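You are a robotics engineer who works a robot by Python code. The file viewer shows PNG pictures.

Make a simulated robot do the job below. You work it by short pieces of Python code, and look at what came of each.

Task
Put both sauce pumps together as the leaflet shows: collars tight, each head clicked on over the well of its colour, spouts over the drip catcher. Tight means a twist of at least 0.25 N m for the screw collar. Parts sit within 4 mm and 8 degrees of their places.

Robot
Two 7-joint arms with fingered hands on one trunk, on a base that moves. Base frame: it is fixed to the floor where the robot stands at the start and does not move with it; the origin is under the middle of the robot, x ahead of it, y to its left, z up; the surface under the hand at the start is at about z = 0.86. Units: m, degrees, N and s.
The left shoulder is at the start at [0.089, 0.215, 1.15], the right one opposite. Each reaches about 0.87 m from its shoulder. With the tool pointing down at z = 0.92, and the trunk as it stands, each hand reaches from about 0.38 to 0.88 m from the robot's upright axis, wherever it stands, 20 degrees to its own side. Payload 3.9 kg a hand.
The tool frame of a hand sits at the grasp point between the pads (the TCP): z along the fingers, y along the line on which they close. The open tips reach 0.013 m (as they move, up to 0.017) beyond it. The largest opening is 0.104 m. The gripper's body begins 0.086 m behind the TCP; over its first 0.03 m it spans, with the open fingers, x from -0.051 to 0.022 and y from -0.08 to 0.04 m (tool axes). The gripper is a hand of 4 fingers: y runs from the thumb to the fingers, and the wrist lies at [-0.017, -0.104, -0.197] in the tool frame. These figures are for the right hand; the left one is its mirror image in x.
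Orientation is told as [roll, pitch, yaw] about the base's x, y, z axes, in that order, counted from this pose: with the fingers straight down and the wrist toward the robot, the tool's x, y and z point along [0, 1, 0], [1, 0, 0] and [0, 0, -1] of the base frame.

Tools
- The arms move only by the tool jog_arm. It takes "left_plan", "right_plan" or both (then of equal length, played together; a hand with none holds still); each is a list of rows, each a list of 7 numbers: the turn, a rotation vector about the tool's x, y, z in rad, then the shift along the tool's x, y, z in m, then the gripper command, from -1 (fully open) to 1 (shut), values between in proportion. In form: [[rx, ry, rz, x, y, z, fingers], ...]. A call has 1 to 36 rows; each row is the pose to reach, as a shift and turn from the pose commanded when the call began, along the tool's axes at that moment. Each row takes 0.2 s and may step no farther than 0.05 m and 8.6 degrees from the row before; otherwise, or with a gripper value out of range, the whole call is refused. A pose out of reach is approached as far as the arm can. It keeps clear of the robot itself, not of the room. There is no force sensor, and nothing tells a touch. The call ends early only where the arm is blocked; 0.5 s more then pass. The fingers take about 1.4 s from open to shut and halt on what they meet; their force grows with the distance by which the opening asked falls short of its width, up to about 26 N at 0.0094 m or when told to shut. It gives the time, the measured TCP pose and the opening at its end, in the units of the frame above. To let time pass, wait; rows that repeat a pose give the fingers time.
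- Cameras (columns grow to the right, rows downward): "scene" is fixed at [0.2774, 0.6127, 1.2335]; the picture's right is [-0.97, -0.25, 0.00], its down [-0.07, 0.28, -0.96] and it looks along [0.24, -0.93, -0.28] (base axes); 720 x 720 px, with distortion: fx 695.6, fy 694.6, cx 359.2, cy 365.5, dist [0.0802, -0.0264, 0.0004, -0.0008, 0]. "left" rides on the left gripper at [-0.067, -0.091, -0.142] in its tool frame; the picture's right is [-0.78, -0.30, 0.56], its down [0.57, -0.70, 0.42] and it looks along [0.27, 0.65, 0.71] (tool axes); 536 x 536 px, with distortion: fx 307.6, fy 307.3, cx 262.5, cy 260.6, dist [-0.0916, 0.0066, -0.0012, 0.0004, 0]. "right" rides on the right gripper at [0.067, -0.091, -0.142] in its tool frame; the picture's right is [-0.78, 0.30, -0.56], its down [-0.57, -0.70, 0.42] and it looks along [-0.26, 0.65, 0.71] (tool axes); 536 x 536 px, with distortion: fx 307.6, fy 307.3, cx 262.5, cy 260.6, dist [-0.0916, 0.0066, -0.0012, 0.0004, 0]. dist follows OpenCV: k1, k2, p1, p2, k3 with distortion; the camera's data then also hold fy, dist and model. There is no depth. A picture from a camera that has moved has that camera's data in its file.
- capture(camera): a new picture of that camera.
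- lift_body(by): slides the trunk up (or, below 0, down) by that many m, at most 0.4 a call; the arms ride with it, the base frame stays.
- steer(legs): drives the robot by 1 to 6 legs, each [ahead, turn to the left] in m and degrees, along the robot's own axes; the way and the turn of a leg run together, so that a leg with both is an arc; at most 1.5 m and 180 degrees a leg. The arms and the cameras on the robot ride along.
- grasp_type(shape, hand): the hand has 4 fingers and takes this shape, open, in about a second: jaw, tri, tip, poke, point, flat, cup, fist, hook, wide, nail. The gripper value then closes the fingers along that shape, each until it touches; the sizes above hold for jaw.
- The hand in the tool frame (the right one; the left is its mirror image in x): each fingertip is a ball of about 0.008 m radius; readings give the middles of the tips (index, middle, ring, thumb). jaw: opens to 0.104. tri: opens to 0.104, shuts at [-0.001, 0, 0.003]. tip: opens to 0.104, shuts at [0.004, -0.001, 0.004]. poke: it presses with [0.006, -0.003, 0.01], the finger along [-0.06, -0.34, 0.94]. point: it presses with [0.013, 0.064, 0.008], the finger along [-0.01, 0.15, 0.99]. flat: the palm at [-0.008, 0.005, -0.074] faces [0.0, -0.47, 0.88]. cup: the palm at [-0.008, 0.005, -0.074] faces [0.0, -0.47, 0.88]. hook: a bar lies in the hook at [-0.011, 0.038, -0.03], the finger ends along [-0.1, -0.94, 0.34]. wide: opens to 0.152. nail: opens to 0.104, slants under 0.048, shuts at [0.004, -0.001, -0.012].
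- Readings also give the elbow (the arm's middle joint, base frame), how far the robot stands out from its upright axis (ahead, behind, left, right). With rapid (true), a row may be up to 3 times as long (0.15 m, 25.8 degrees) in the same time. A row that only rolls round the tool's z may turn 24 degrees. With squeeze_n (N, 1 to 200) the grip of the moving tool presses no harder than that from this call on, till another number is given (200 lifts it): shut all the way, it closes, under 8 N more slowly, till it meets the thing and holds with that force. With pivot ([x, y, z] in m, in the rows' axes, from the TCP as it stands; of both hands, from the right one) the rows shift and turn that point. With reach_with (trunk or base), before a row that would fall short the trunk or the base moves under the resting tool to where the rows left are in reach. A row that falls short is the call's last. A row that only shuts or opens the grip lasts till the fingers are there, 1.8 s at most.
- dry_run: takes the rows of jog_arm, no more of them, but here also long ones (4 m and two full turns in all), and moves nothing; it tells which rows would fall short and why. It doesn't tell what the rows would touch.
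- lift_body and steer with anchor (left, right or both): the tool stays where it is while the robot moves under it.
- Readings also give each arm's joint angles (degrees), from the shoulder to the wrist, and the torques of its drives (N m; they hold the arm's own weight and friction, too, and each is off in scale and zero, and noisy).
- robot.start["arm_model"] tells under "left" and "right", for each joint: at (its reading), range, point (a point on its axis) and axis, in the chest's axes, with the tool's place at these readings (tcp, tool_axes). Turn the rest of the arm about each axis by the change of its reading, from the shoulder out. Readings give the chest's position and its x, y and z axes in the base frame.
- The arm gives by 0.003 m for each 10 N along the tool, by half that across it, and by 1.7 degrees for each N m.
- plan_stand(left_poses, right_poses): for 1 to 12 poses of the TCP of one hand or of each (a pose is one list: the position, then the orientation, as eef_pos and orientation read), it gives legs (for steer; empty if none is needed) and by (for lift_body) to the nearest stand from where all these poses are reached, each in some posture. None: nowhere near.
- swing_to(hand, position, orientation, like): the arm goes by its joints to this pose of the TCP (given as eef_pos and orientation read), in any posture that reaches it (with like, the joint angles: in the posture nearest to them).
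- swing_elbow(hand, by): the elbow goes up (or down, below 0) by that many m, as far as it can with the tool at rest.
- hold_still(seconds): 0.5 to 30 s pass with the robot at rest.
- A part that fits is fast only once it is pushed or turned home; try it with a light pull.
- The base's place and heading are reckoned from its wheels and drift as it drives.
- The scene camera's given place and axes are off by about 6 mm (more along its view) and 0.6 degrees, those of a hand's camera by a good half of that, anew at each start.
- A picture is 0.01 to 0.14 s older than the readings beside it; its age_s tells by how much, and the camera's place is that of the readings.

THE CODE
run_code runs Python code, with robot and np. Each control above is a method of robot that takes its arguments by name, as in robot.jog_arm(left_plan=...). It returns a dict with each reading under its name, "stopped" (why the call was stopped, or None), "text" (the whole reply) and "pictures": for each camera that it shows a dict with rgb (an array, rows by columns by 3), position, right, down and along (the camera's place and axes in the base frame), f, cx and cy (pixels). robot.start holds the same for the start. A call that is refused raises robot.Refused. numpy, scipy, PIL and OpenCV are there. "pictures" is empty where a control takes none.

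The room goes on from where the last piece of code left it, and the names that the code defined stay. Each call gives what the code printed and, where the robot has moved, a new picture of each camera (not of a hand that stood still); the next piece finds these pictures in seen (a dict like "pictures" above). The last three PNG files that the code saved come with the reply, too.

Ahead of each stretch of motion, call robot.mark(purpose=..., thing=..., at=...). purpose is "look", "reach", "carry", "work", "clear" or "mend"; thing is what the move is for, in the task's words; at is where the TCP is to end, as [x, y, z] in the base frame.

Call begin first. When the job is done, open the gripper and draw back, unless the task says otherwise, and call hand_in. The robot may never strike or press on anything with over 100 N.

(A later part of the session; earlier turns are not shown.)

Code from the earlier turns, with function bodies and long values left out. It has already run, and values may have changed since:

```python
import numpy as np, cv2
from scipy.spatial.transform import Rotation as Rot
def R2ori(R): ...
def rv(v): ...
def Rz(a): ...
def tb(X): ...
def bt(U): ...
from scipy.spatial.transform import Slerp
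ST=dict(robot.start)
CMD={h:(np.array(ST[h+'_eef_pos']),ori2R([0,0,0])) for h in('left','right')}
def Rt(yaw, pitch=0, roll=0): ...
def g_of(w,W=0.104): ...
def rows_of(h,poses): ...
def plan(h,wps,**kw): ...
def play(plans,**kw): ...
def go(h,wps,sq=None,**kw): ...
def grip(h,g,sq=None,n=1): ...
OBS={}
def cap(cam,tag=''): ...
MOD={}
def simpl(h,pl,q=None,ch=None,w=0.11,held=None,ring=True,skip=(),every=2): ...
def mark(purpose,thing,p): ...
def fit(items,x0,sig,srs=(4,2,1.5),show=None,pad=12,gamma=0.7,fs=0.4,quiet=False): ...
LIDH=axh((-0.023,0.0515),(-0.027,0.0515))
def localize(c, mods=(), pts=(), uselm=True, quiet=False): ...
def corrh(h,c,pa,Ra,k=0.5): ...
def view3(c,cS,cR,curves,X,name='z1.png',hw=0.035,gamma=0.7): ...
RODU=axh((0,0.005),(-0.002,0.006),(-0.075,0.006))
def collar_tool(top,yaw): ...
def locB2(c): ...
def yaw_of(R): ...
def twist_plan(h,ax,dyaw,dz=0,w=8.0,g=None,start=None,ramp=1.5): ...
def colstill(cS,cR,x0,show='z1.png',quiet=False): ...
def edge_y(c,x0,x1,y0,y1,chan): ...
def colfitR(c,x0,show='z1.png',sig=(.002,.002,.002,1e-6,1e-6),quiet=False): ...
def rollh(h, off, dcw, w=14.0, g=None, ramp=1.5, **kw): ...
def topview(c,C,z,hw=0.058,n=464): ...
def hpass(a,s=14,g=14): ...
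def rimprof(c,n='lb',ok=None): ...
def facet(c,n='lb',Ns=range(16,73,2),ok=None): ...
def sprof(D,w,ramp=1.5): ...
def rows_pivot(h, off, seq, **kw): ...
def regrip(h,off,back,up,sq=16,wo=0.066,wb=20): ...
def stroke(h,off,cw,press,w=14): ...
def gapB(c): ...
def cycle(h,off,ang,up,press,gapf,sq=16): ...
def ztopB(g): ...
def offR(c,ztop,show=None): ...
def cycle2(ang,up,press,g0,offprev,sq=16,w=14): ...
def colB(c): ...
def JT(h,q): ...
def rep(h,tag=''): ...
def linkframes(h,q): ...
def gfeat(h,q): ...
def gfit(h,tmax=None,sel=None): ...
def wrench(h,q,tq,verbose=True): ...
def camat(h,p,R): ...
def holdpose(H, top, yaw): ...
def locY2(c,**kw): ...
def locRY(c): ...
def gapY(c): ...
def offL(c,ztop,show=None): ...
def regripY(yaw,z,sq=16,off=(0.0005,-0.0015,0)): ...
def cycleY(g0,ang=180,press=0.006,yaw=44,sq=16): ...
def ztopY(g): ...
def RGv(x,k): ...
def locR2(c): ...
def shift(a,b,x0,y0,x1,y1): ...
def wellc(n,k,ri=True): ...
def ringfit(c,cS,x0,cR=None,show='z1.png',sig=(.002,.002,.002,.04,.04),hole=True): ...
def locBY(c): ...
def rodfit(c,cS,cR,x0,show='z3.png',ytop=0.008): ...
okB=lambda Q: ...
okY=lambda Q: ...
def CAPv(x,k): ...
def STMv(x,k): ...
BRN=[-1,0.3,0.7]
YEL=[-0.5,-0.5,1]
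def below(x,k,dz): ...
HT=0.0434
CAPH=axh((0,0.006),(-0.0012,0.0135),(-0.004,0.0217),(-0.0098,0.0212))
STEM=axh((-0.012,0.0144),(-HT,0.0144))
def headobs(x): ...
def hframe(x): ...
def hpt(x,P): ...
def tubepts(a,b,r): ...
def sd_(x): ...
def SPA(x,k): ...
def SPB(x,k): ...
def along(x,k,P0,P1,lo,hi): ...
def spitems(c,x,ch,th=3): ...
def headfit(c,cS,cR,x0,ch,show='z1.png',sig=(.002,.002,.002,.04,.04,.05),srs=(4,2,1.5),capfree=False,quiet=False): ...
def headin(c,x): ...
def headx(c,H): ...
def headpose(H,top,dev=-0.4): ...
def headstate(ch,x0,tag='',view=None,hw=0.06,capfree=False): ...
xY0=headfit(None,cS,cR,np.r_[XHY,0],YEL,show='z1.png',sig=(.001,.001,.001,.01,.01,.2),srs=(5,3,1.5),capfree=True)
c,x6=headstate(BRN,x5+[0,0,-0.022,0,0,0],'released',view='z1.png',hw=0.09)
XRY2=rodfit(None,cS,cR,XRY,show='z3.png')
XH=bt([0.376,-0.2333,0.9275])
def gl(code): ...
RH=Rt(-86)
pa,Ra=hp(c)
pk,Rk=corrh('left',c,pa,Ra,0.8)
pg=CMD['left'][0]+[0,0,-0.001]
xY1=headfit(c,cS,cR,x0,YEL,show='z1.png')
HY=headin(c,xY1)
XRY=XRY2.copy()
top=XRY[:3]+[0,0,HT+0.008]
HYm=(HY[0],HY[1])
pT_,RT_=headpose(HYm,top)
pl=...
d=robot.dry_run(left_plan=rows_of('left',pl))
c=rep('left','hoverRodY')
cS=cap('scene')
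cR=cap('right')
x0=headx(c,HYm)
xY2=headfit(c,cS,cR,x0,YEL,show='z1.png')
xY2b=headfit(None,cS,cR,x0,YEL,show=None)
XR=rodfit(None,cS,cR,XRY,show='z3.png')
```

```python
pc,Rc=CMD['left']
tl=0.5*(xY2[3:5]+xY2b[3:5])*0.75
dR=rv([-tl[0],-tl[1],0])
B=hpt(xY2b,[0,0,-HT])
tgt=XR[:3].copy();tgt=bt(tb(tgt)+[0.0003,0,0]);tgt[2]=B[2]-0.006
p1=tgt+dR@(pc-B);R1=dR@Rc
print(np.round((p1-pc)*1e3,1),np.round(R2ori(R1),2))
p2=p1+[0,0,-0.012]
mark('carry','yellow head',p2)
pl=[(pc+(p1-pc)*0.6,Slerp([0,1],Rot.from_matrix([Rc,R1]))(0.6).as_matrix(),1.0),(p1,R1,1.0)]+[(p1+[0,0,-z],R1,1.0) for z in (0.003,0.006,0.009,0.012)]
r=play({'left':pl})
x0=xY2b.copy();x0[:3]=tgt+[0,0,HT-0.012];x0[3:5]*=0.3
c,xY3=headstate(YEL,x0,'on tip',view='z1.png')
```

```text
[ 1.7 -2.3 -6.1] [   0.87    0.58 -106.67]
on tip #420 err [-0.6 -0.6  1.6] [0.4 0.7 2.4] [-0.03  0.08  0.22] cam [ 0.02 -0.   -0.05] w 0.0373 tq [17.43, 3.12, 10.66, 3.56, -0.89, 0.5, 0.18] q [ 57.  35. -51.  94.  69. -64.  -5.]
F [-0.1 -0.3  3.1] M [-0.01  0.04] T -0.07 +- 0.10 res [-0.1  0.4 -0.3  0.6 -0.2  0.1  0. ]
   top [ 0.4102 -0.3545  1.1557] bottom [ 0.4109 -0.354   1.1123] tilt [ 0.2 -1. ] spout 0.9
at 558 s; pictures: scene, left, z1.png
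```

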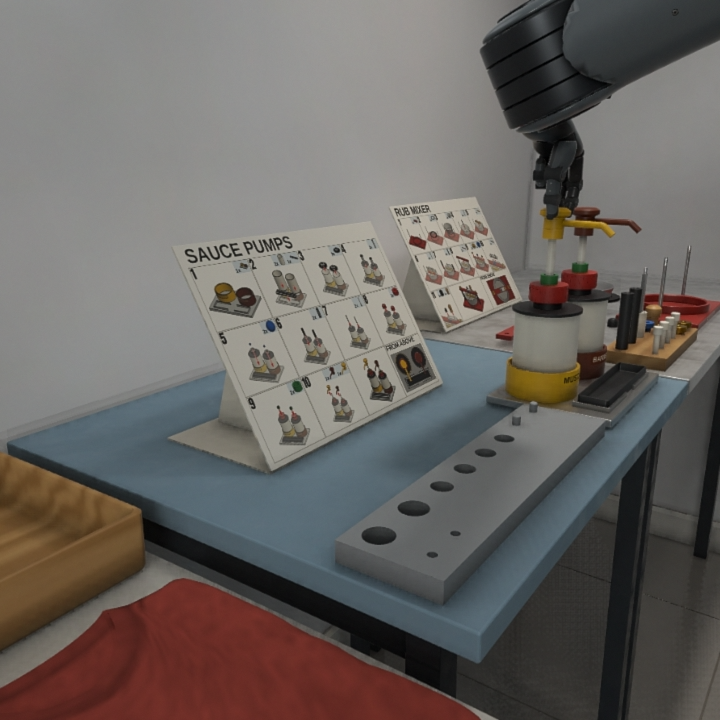

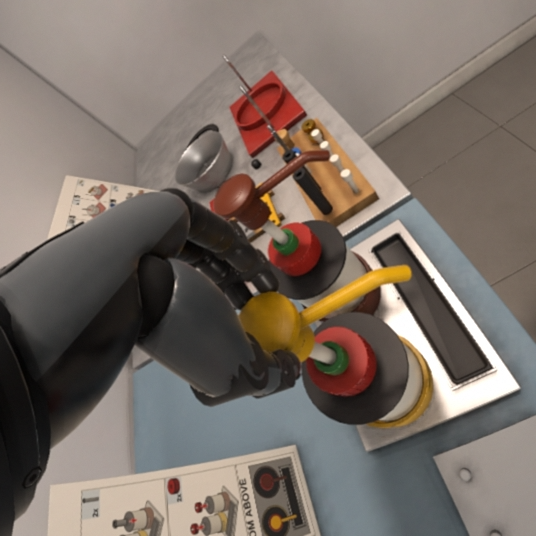

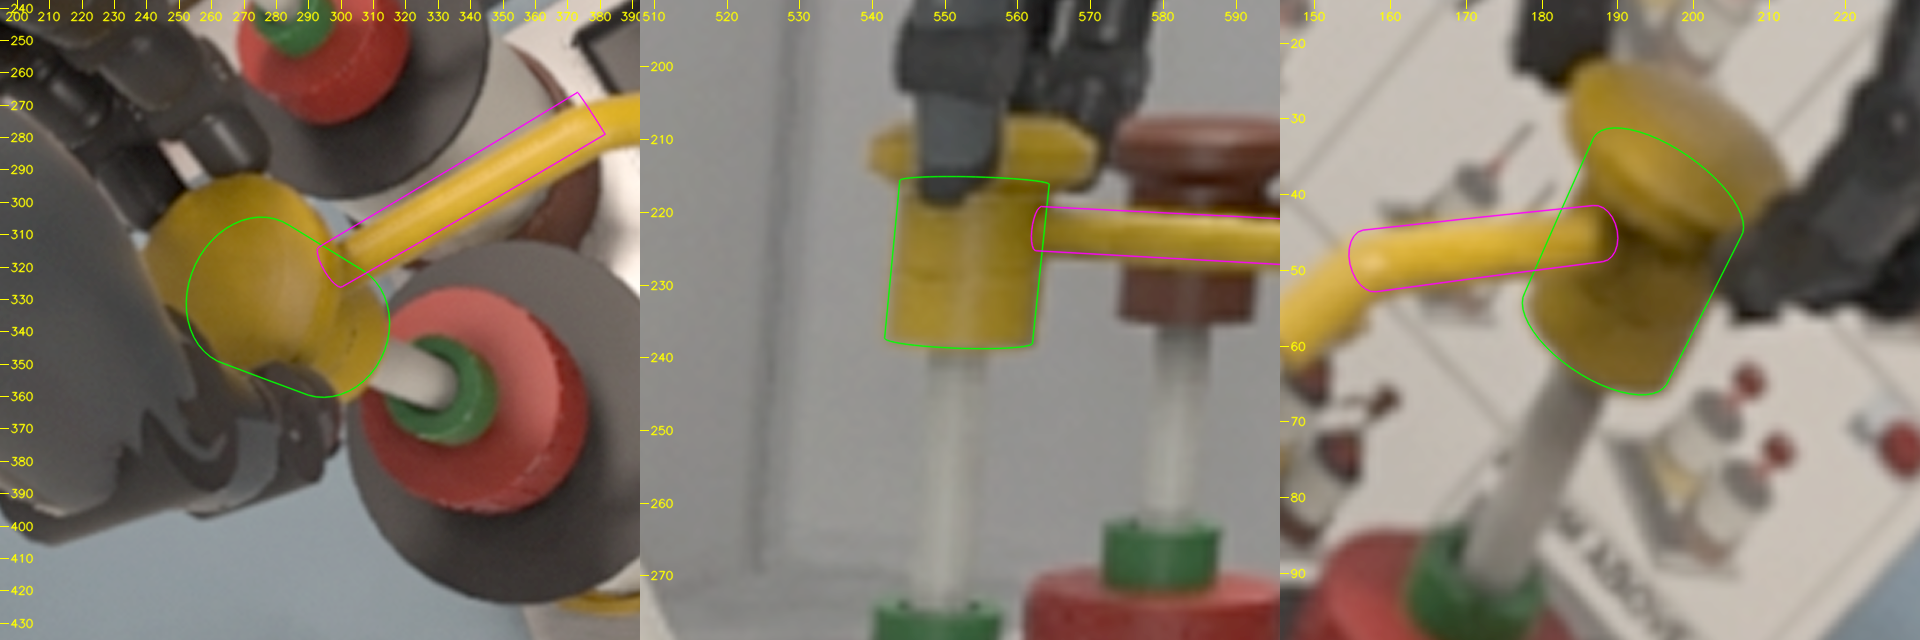

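```python
pc,Rc=CMD['left']
pp=pc+[0,0,-0.019]+(bt([-0.0004,0.0005,0])-bt([0,0,0]))
mark('work','yellow head: click on',pc+[0,0,-0.008])
pl=[(pc+(pp-pc)*f,Rc,1.0) for f in (0.08,0.22,0.4,0.58,0.76,0.9,1.0)]
r=play({'left':pl},squeeze_n=21)
c,xY4=headstate(YEL,xY3+[0,0,-0.007,0,0,0],'pressed',view='z1.png')
```

```text
pressed #423 err [-0.2 -1.1 11. ] [-1.3 -0.4 12. ] [-0.56 -0.28  0.02] cam [-0.52 -0.26 -0.03] w 0.0347 tq [10.37, 2.43, 1.83, 1.02, -0.12, -0.95, 0.1] q [ 56.  35. -52.  94.  68. -63.  -5.]
F [-1.2  0.5 18.3] M [0.06 0.06] T -0.11 +- 0.10 res [ 0.7 -0.4 -0.6  0.1 -0.4 -0.2  0.1]
   top [ 0.4103 -0.3551  1.1476] bottom [ 0.4102 -0.3548  1.1042] tilt [ 0.4 -0.1] spout -0.3
at 560 s; pictures: scene, left, z1.png
```

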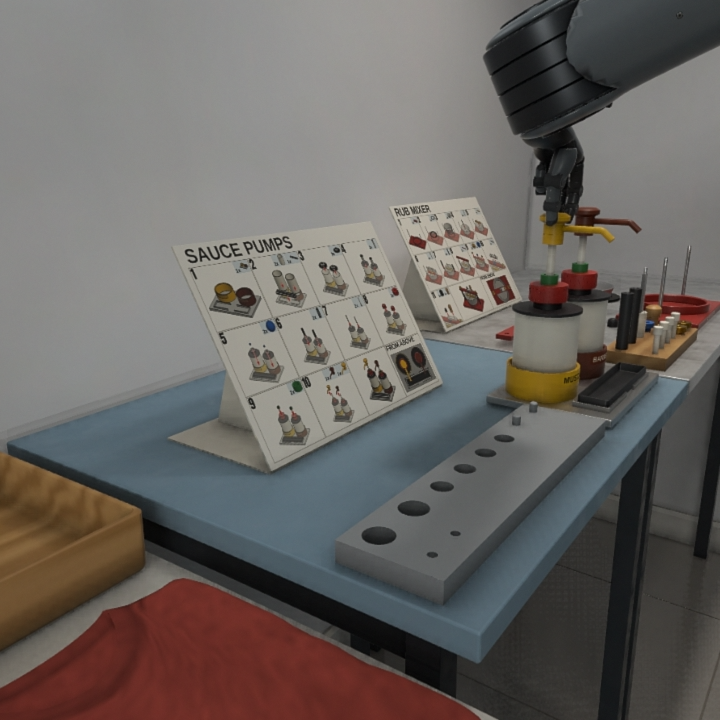

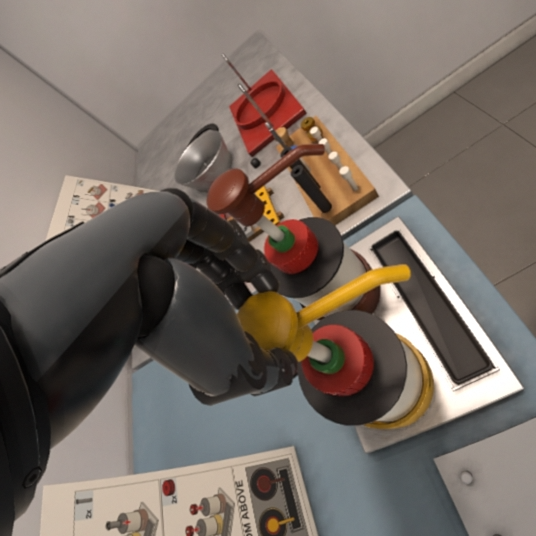

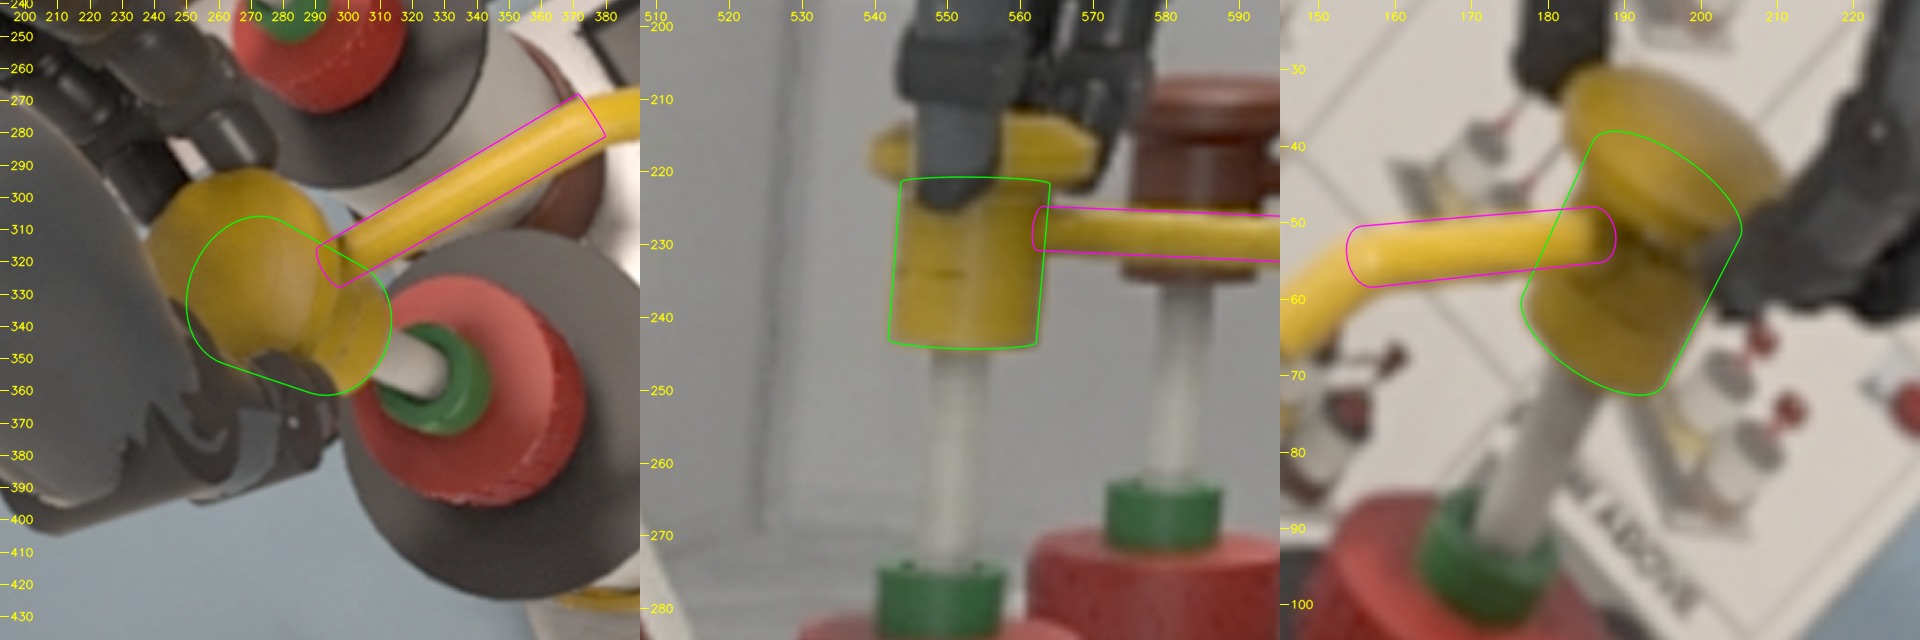

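```python
pc,Rc=CMD['left']
pu=pc+[0,0,0.0115+0.0205]
mark('work','yellow head: light pull check',pu)
r=go('left',[(pu,)],v=0.012)
c,xY5=headstate(YEL,xY4+[0,0,0.020,0,0,0],'pulled',view='z1.png',hw=0.08)
```

```text
pulled #426 err [0.4 1.1 0.3] [ 0.1 -0.3  1.2] [ 0.13 -0.07  0.12] cam [ 0.13 -0.04 -0.  ] w 0.034 tq [19.25, 2.85, 13.28, 3.63, -0.85, 0.98, 0.19] q [ 58.  36. -51.  95.  70. -65.  -4.]
F [ 0.2  0.4 -0.3] M [-0.02 -0.06] T 0.04 +- 0.10 res [-0.2 -0.1  0.5 -0.5  0.4  0.  -0.1]
   top [ 0.4104 -0.3548  1.167 ] bottom [ 0.4105 -0.3544  1.1236] tilt [ 0.3 -0.3] spout 1.8
at 562 s; pictures: scene, left, z1.png
```

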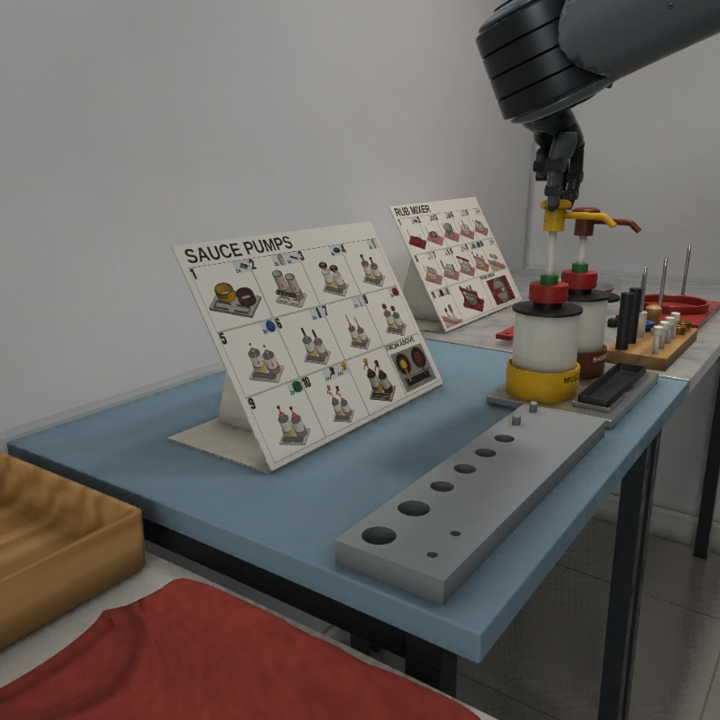

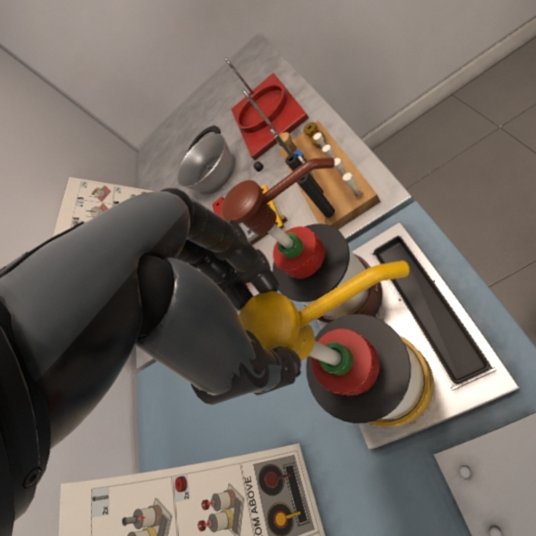

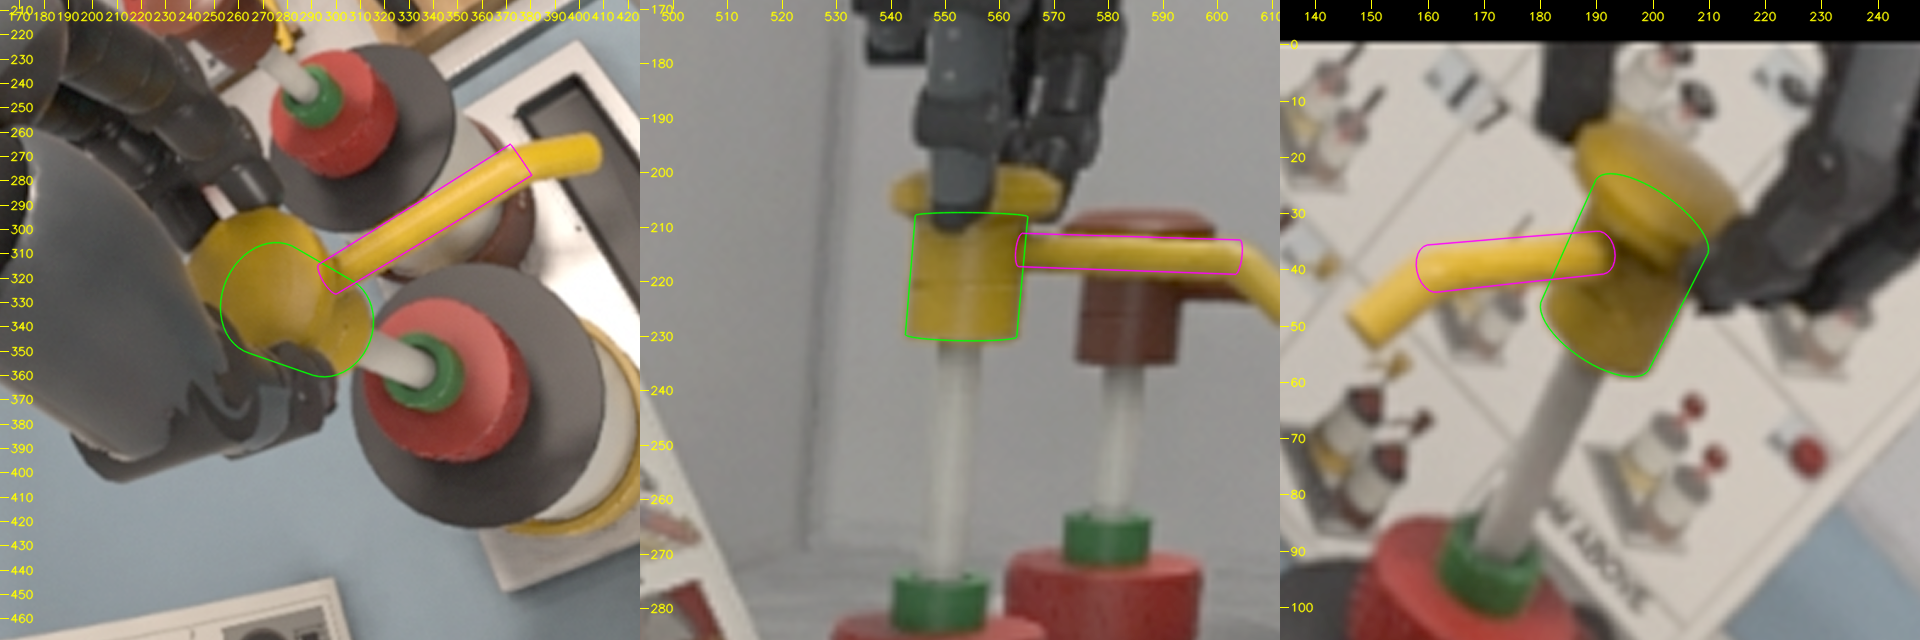

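```python
pc,Rc=CMD['left']
dR=Rz(-1.6)
piv=xY5[:3]
pd=piv+dR@(pc-piv)+[0,0,-0.0198]+(bt([-0.0007,0.001,0])-bt([0,0,0]))
Rd=dR@Rc
print(np.round(R2ori(Rc),2),np.round(R2ori(Rd),2),np.round((pd-pc)*1e3,1))
mark('carry','yellow head: set back down after the pull check',pd)
r=go('left',[(pd,Rd)],v=0.012)
mark('clear','yellow head',pd)
r=grip('left',g_of(0.06))
c,xY6=headstate(YEL,xY5+[0,0,-0.0195,0,0,-0.025],'released',view='z1.png',hw=0.08)
```

```text
[   0.87    0.58 -106.67] [   0.87    0.58 -108.27] [ -0.3   1.3 -19.8]
released #429 err [-0.1 -0.3 -0.8] [-0.3 -1.2  0.2] [0.16 0.02 0.12] cam [ 0.19  0.11 -0.05] w 0.0594 tq [18.74, 2.46, 12.32, 3.55, -0.86, 0.86, 0.17] q [ 57.  36. -52.  94.  70. -64.  -7.]
F [0.3 1.  1.2] M [ 0.02 -0.03] T 0.02 +- 0.10 res [ 0.1 -0.7  0.5 -0.6  0.1 -0.2 -0. ]
   top [ 0.41   -0.3522  1.1479] bottom [ 0.4101 -0.3528  1.1045] tilt [-0.8  0.1] spout 0.0
at 564 s; pictures: scene, left, z1.png
```

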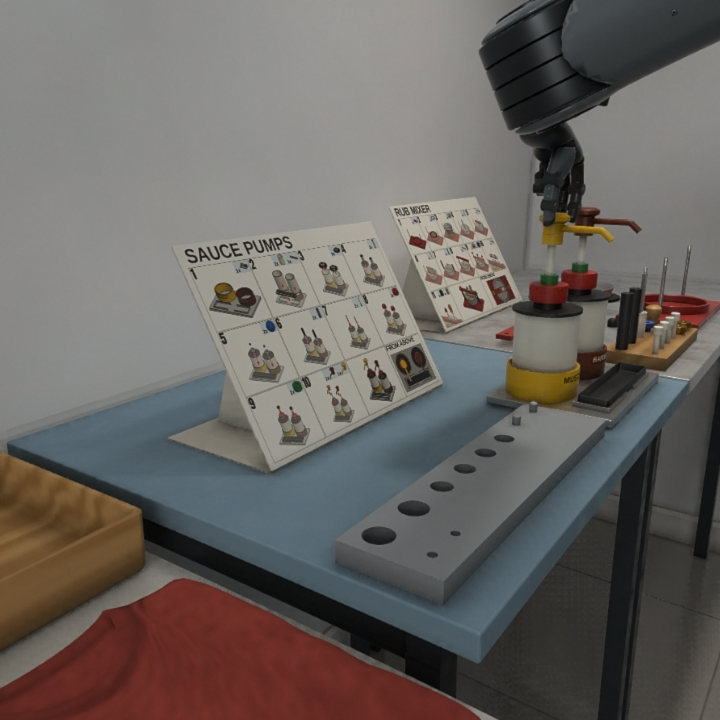

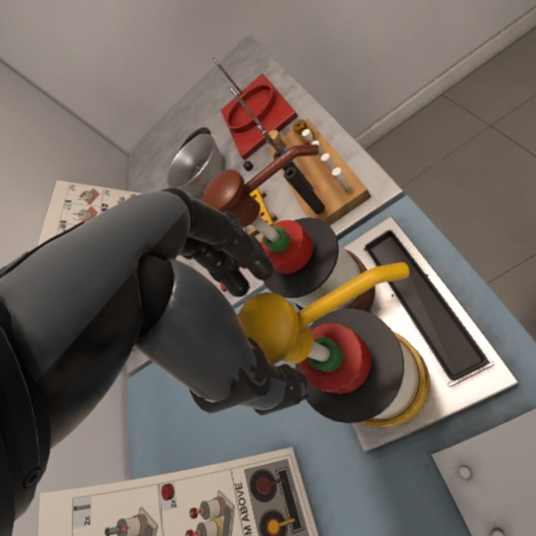

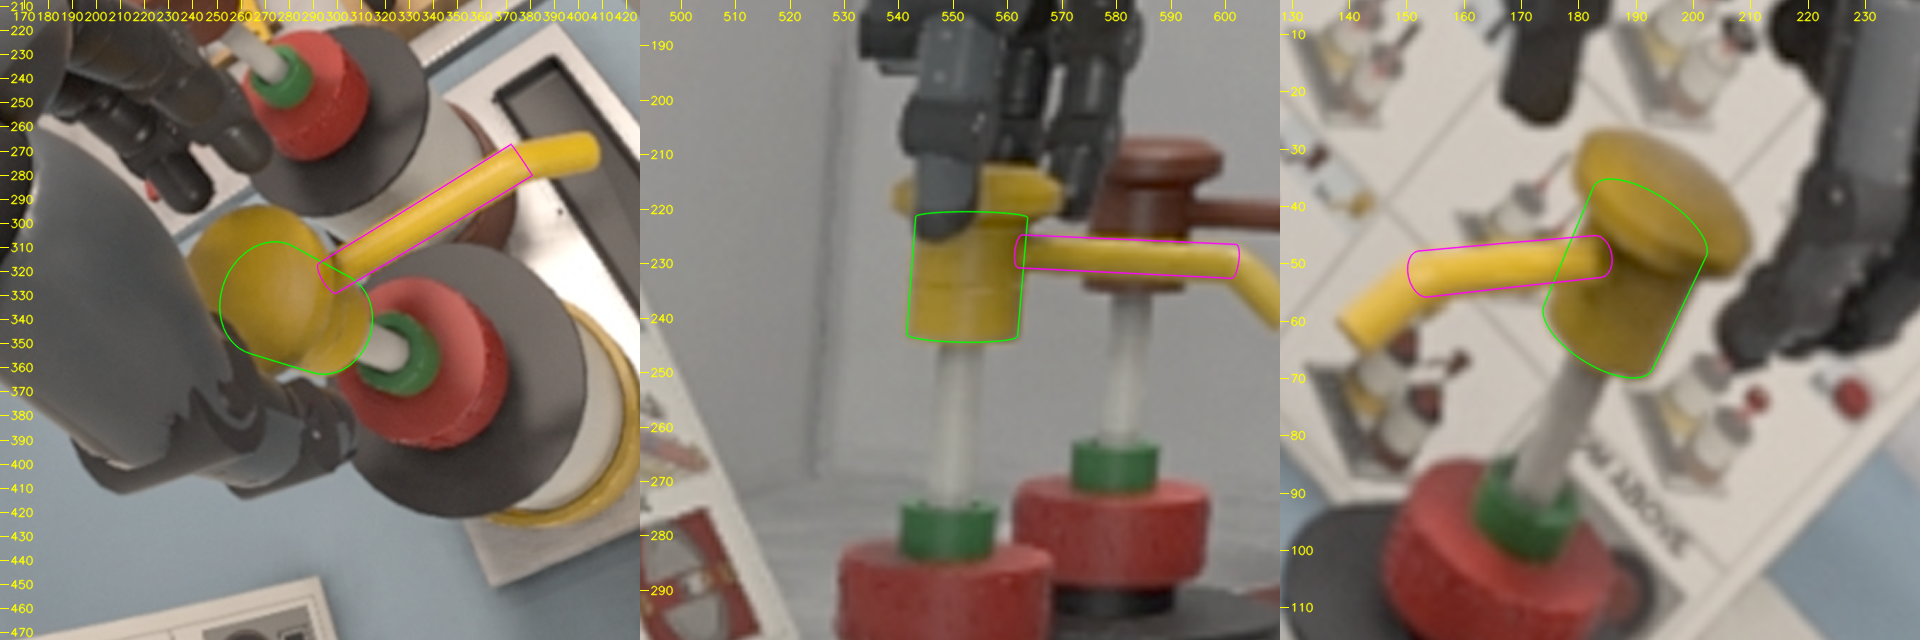

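```python
OBS['headY']=headobs(xY6)
pc,Rc=CMD['left']
pe=bt([0.30,-0.24,1.22])
pl=plan('left',[(pc+[0,0,0.05],Rc,g_of(0.065)),(pe,Rt(-75),-1.0)],v=0.04,blend=0.02)
q,_=simpl('left',pl,w=0.09,ring=False,every=1)
d=robot.dry_run(left_plan=rows_of('left',pl));print(d['text'][:100])
if d['text'].startswith('every row is in reach'):
    mark('clear','yellow head',pe)
    r=play({'left':pl});print(r['stopped'])
```

```text
[ 0.407 -0.356  1.154] [ 58.  36. -51.  95.  71. -64.  -7.] 0.0001 [0.28 0.07 1.3 ] [(0.018, 'thumbtip', 'headY'), (0.026, 'fing', 'headY')]
   [ 0.407 -0.355  1.18 ] [ 60.  37. -50.  96.  72. -67.  -6.] 0.0 [0.28 0.07 1.31] [(0.032, 'thumbtip', 'headY'), (0.037, 'fing', 'headY')]
   [ 0.394 -0.341  1.198] [ 59.  40. -48. 102.  72. -68.  -1.] 0.0 [0.28 0.08 1.32] [(0.044, 'fing', 'headY'), (0.047, 'fing', 'headY')]
   [ 0.37  -0.316  1.204] [ 55.  45. -47. 112.  70. -69.   5.] 0.0 [0.28 0.12 1.31] [(0.046, 'fing', 'headY'), (0.052, 'fing', 'headY')]
   [ 0.347 -0.291  1.209] [ 51.  50. -45. 120.  68. -70.  12.] 0.0 [0.27 0.14 1.31] [(0.056, 'fing', 'headY'), (0.066, 'fing', 'headY')]
   [ 0.323 -0.265  1.215] [ 47.  55. -43. 129.  66. -71.  17.] 0.0 [0.26 0.17 1.31] [(0.075, 'fing', 'headY'), (0.079, 'fing', 'headY')]
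   [ 0.306 -0.246  1.219] [ 44.  58. -41. 135.  65. -71.  22.] 0.0 [0.25 0.19 1.32] [(0.092, 'fing', 'headY'), (0.094, 'fing', 'headY')]
   [ 0.3  -0.24  1.22] [ 43.  60. -40. 137.  65. -71.  23.] 0.0 [0.24 0.2  1.32] [(0.097, 'fing', 'headY'), (0.1, 'fing', 'headY')]
worst (0.018, 'thumbtip', 'headY', 0) emax 0.0001 q [ 43.  60. -40. 137.  65. -71.  23.]
every row is in reach
left fingertips at the last pose, as now bent (base frame): [[0.192, -0.362, 1
None
at 567 s; pictures: scene, left
```

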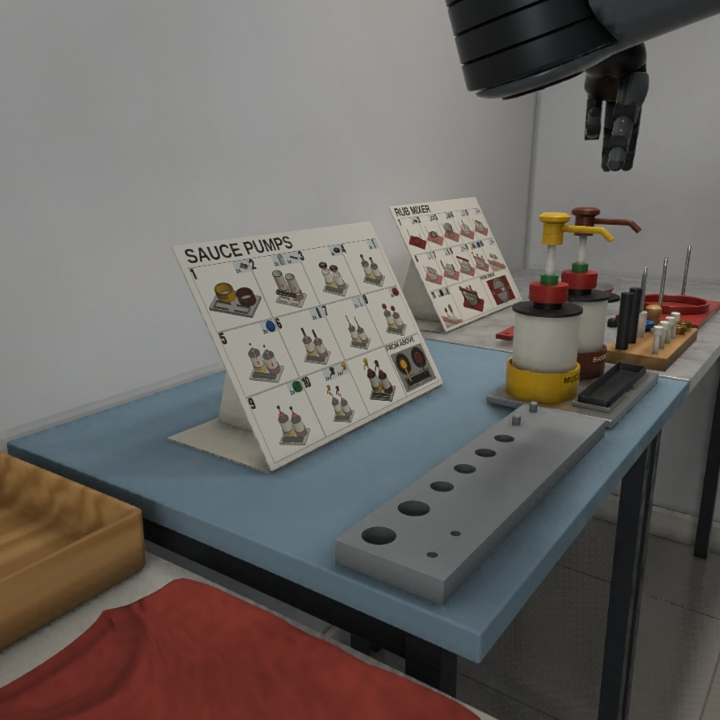

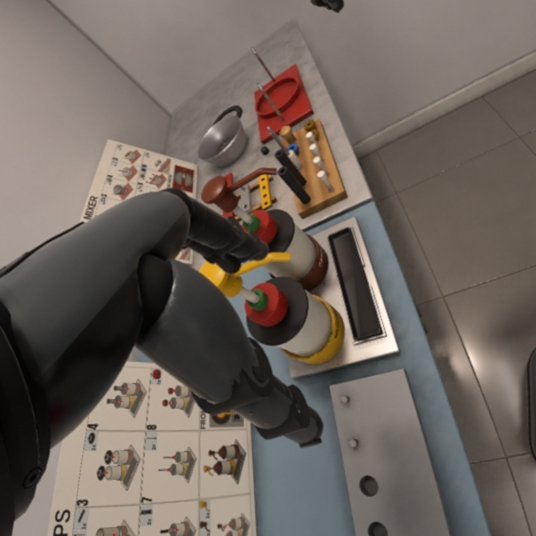

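```python
cS=cap('scene');cR=cap('right');locR2(cR);cL=cap('left')
xb=headfit(None,cS,cR,x6,BRN,show=None,quiet=True,capfree=True)
xy=headfit(None,cS,cR,xY6,YEL,show=None,quiet=True,capfree=True)
for nme,x,wl in (('brown',xb,(0.4085,-0.488)),('yellow',xy,(0.4095,-0.353))):
    print(nme,'top',tb(x[:3]),'off well mm',np.round((tb(x[:3])[:2]-wl)*1e3,1),'tilt',np.round(np.degrees(x[3:5]),1),'spout',round(float(np.degrees(x[5])),1),'tip',tb(hpt(x,[0.085,0,-0.03])))
from PIL import Image
a=Image.fromarray(cS['rgb']).crop((470,190,680,440)).resize((840,1000),Image.LANCZOS)
b=Image.fromarray(cR['rgb']).crop((40,10,320,300)).resize((966,1000),Image.LANCZOS)
im=Image.new('RGB',(1806,1000));im.paste(a,(0,0));im.paste(b,(840,0));im.save('z1.png')
Image.fromarray(cS['rgb']).crop((260,320,450,460)).resize((1330,980),Image.LANCZOS).save('z2.png')
```

```text
brown top [ 0.408  -0.4892  1.1485] off well mm [-0.5 -1.2] tilt [ 0.2 -0.4] spout 0.2 tip [ 0.3231 -0.4893  1.1181]
yellow top [ 0.4096 -0.3521  1.1486] off well mm [0.1 0.9] tilt [-1.4 -0.3] spout -0.4 tip [ 0.325  -0.3522  1.1175]
at 570 s; pictures: z1.png, z2.png
```

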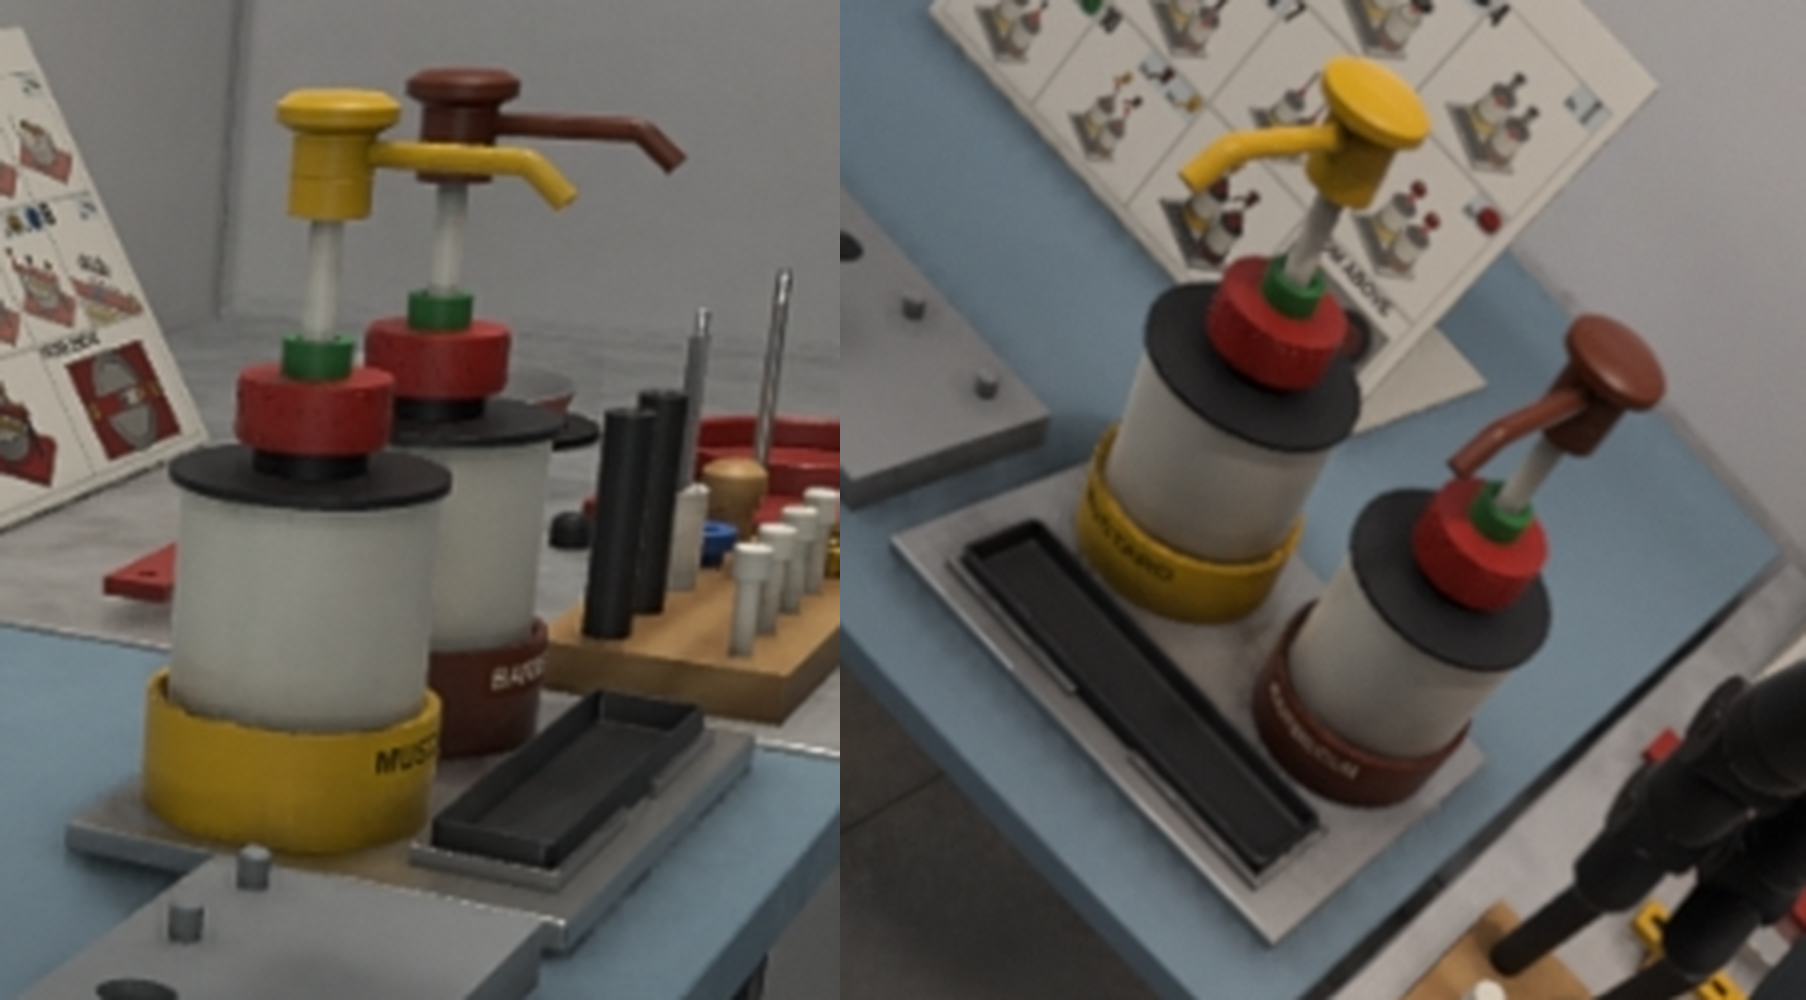

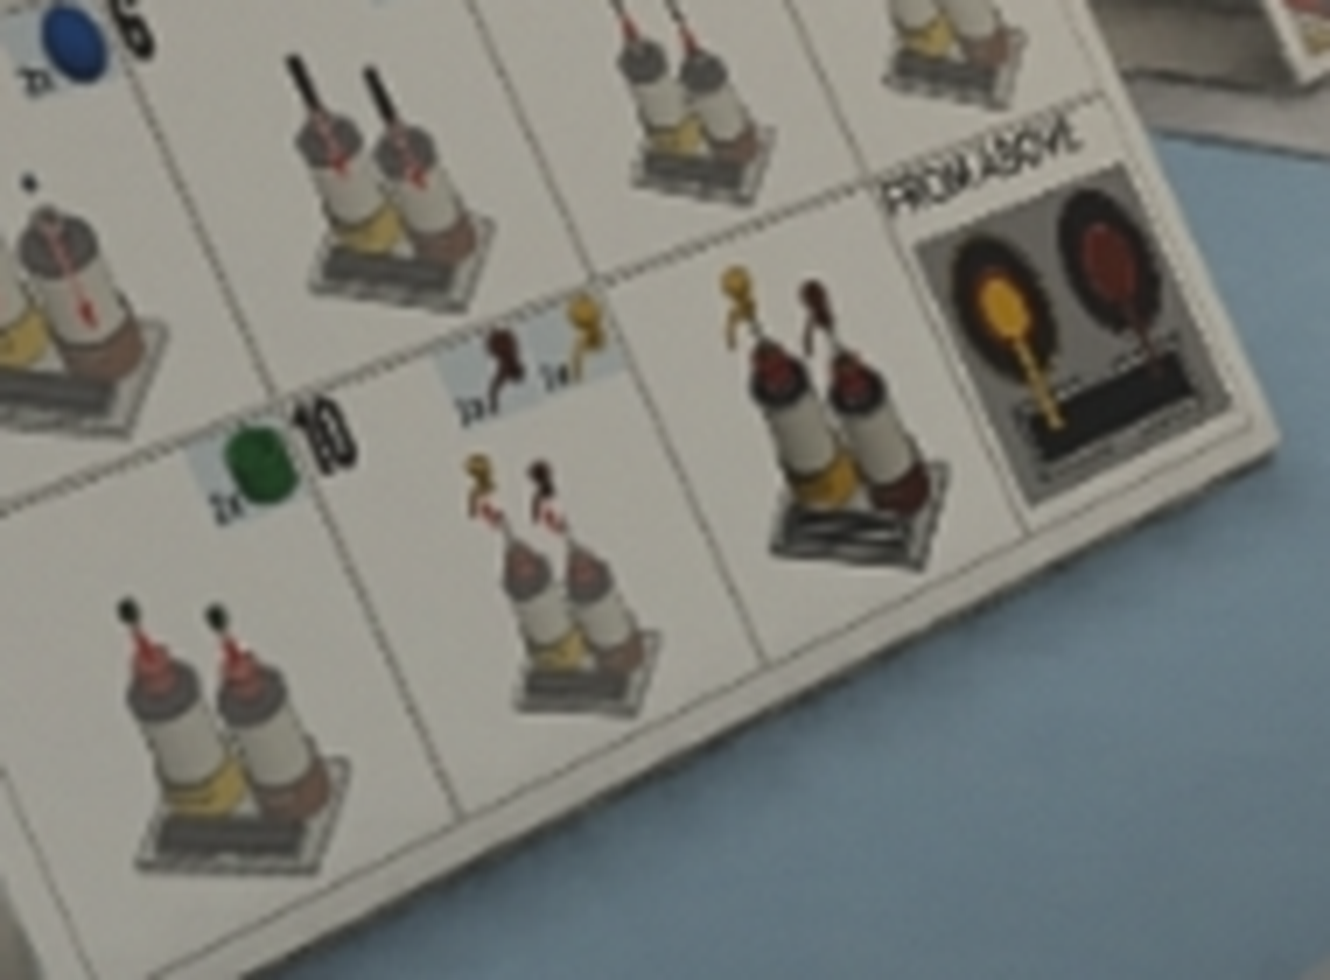

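```python
for nme,wl in (('lb',(0.4085,-0.488)),('ly',(0.4095,-0.353))):
    x=MOD[nme]['x'].copy()
    try:
        its=[(cS,LIDH,dict(pol=1,ok=lambda Q:(Q[:,1]>Q[:,1].mean()-1)&((Q[:,0]>Q[:,0].mean()+8) if nme=='lb' else True))),(cR,LIDH,dict(pol=1,ok=lambda Q:((Q-Q.mean(0))@np.array([-0.45,0.9]))>-6))]
        xl=fit(its,x,[.002,.002,.0005,.005,.005][:len(x)],srs=(2,1.5),show='z1.png' if nme=='lb' else 'z2.png')
        print(nme,tb(xl[:3]),'off well mm',np.round((tb(xl[:3])[:2]-wl)*1e3,1))
    except Exception as e:print(nme,e)
print(ST['left_width'],ST['right_width'],tb(CMD['left'][0]),tb(CMD['right'][0]))
```

```text
fit [ 0.2108 -0.602   1.0306 -0.0016 -0.0027] sd [0.3 0.2 0.2 3.6 4.3] [(432, 16, 0.06, 0.02), (433, 67, 0.05, 0.0)]
lb [ 0.4092 -0.4894  1.0306] off well mm [ 0.7 -1.4]
fit [ 0.2595 -0.4752  1.0309 -0.0043 -0.0003] sd [0.2 0.1 0.1 3.2 3.1] [(432, 52, 0.13, 0.04), (433, 67, 0.12, -0.09)]
ly [ 0.4101 -0.3535  1.0309] off well mm [ 0.6 -0.5]
0.0951 0.0653 [ 0.3  -0.24  1.22] [ 0.13 -0.63  1.2 ]
at 570 s; pictures: z1.png, z2.png
```

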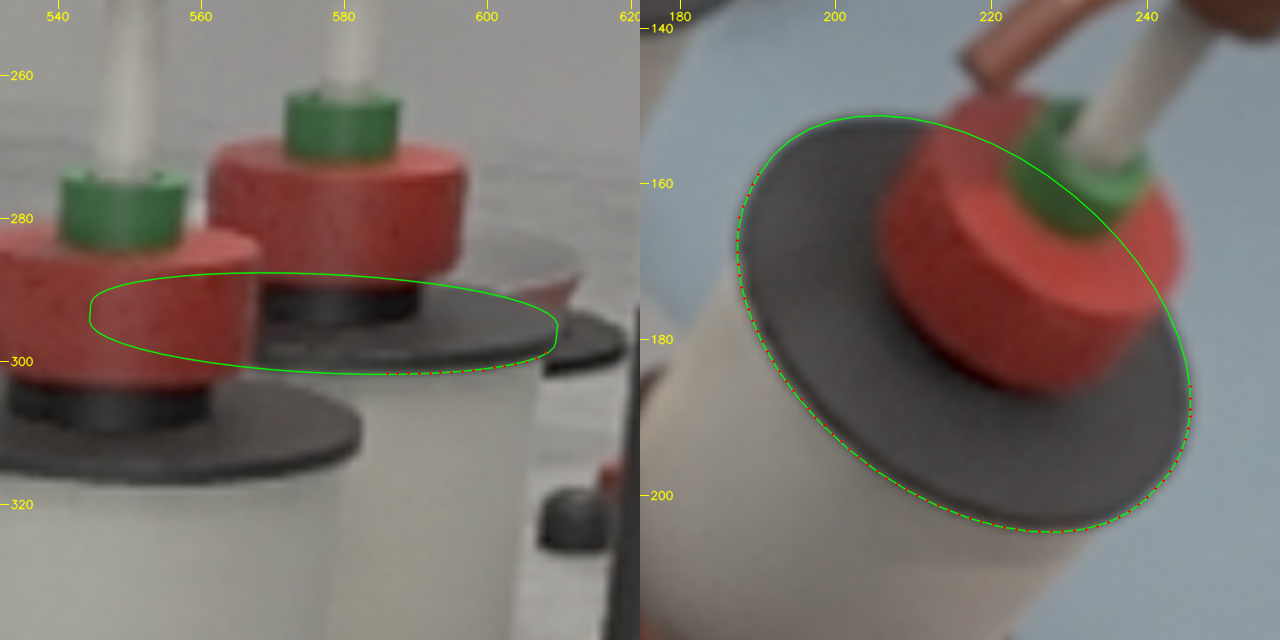

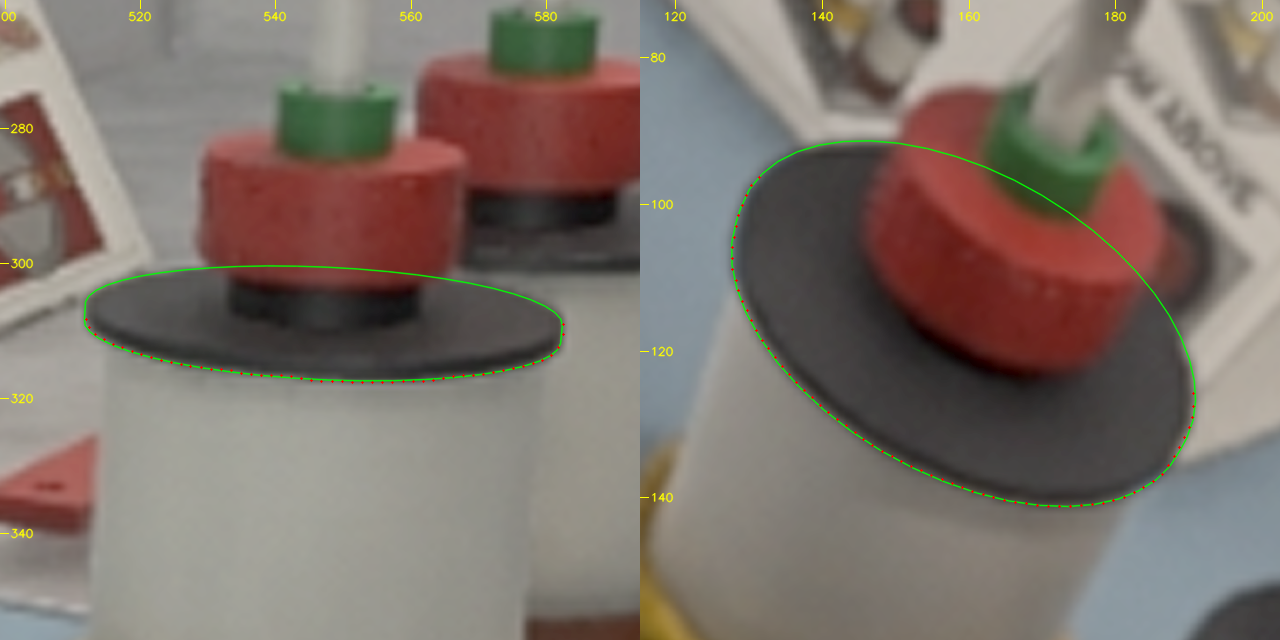

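Request:
hand_in()

```text
Handed in.
```

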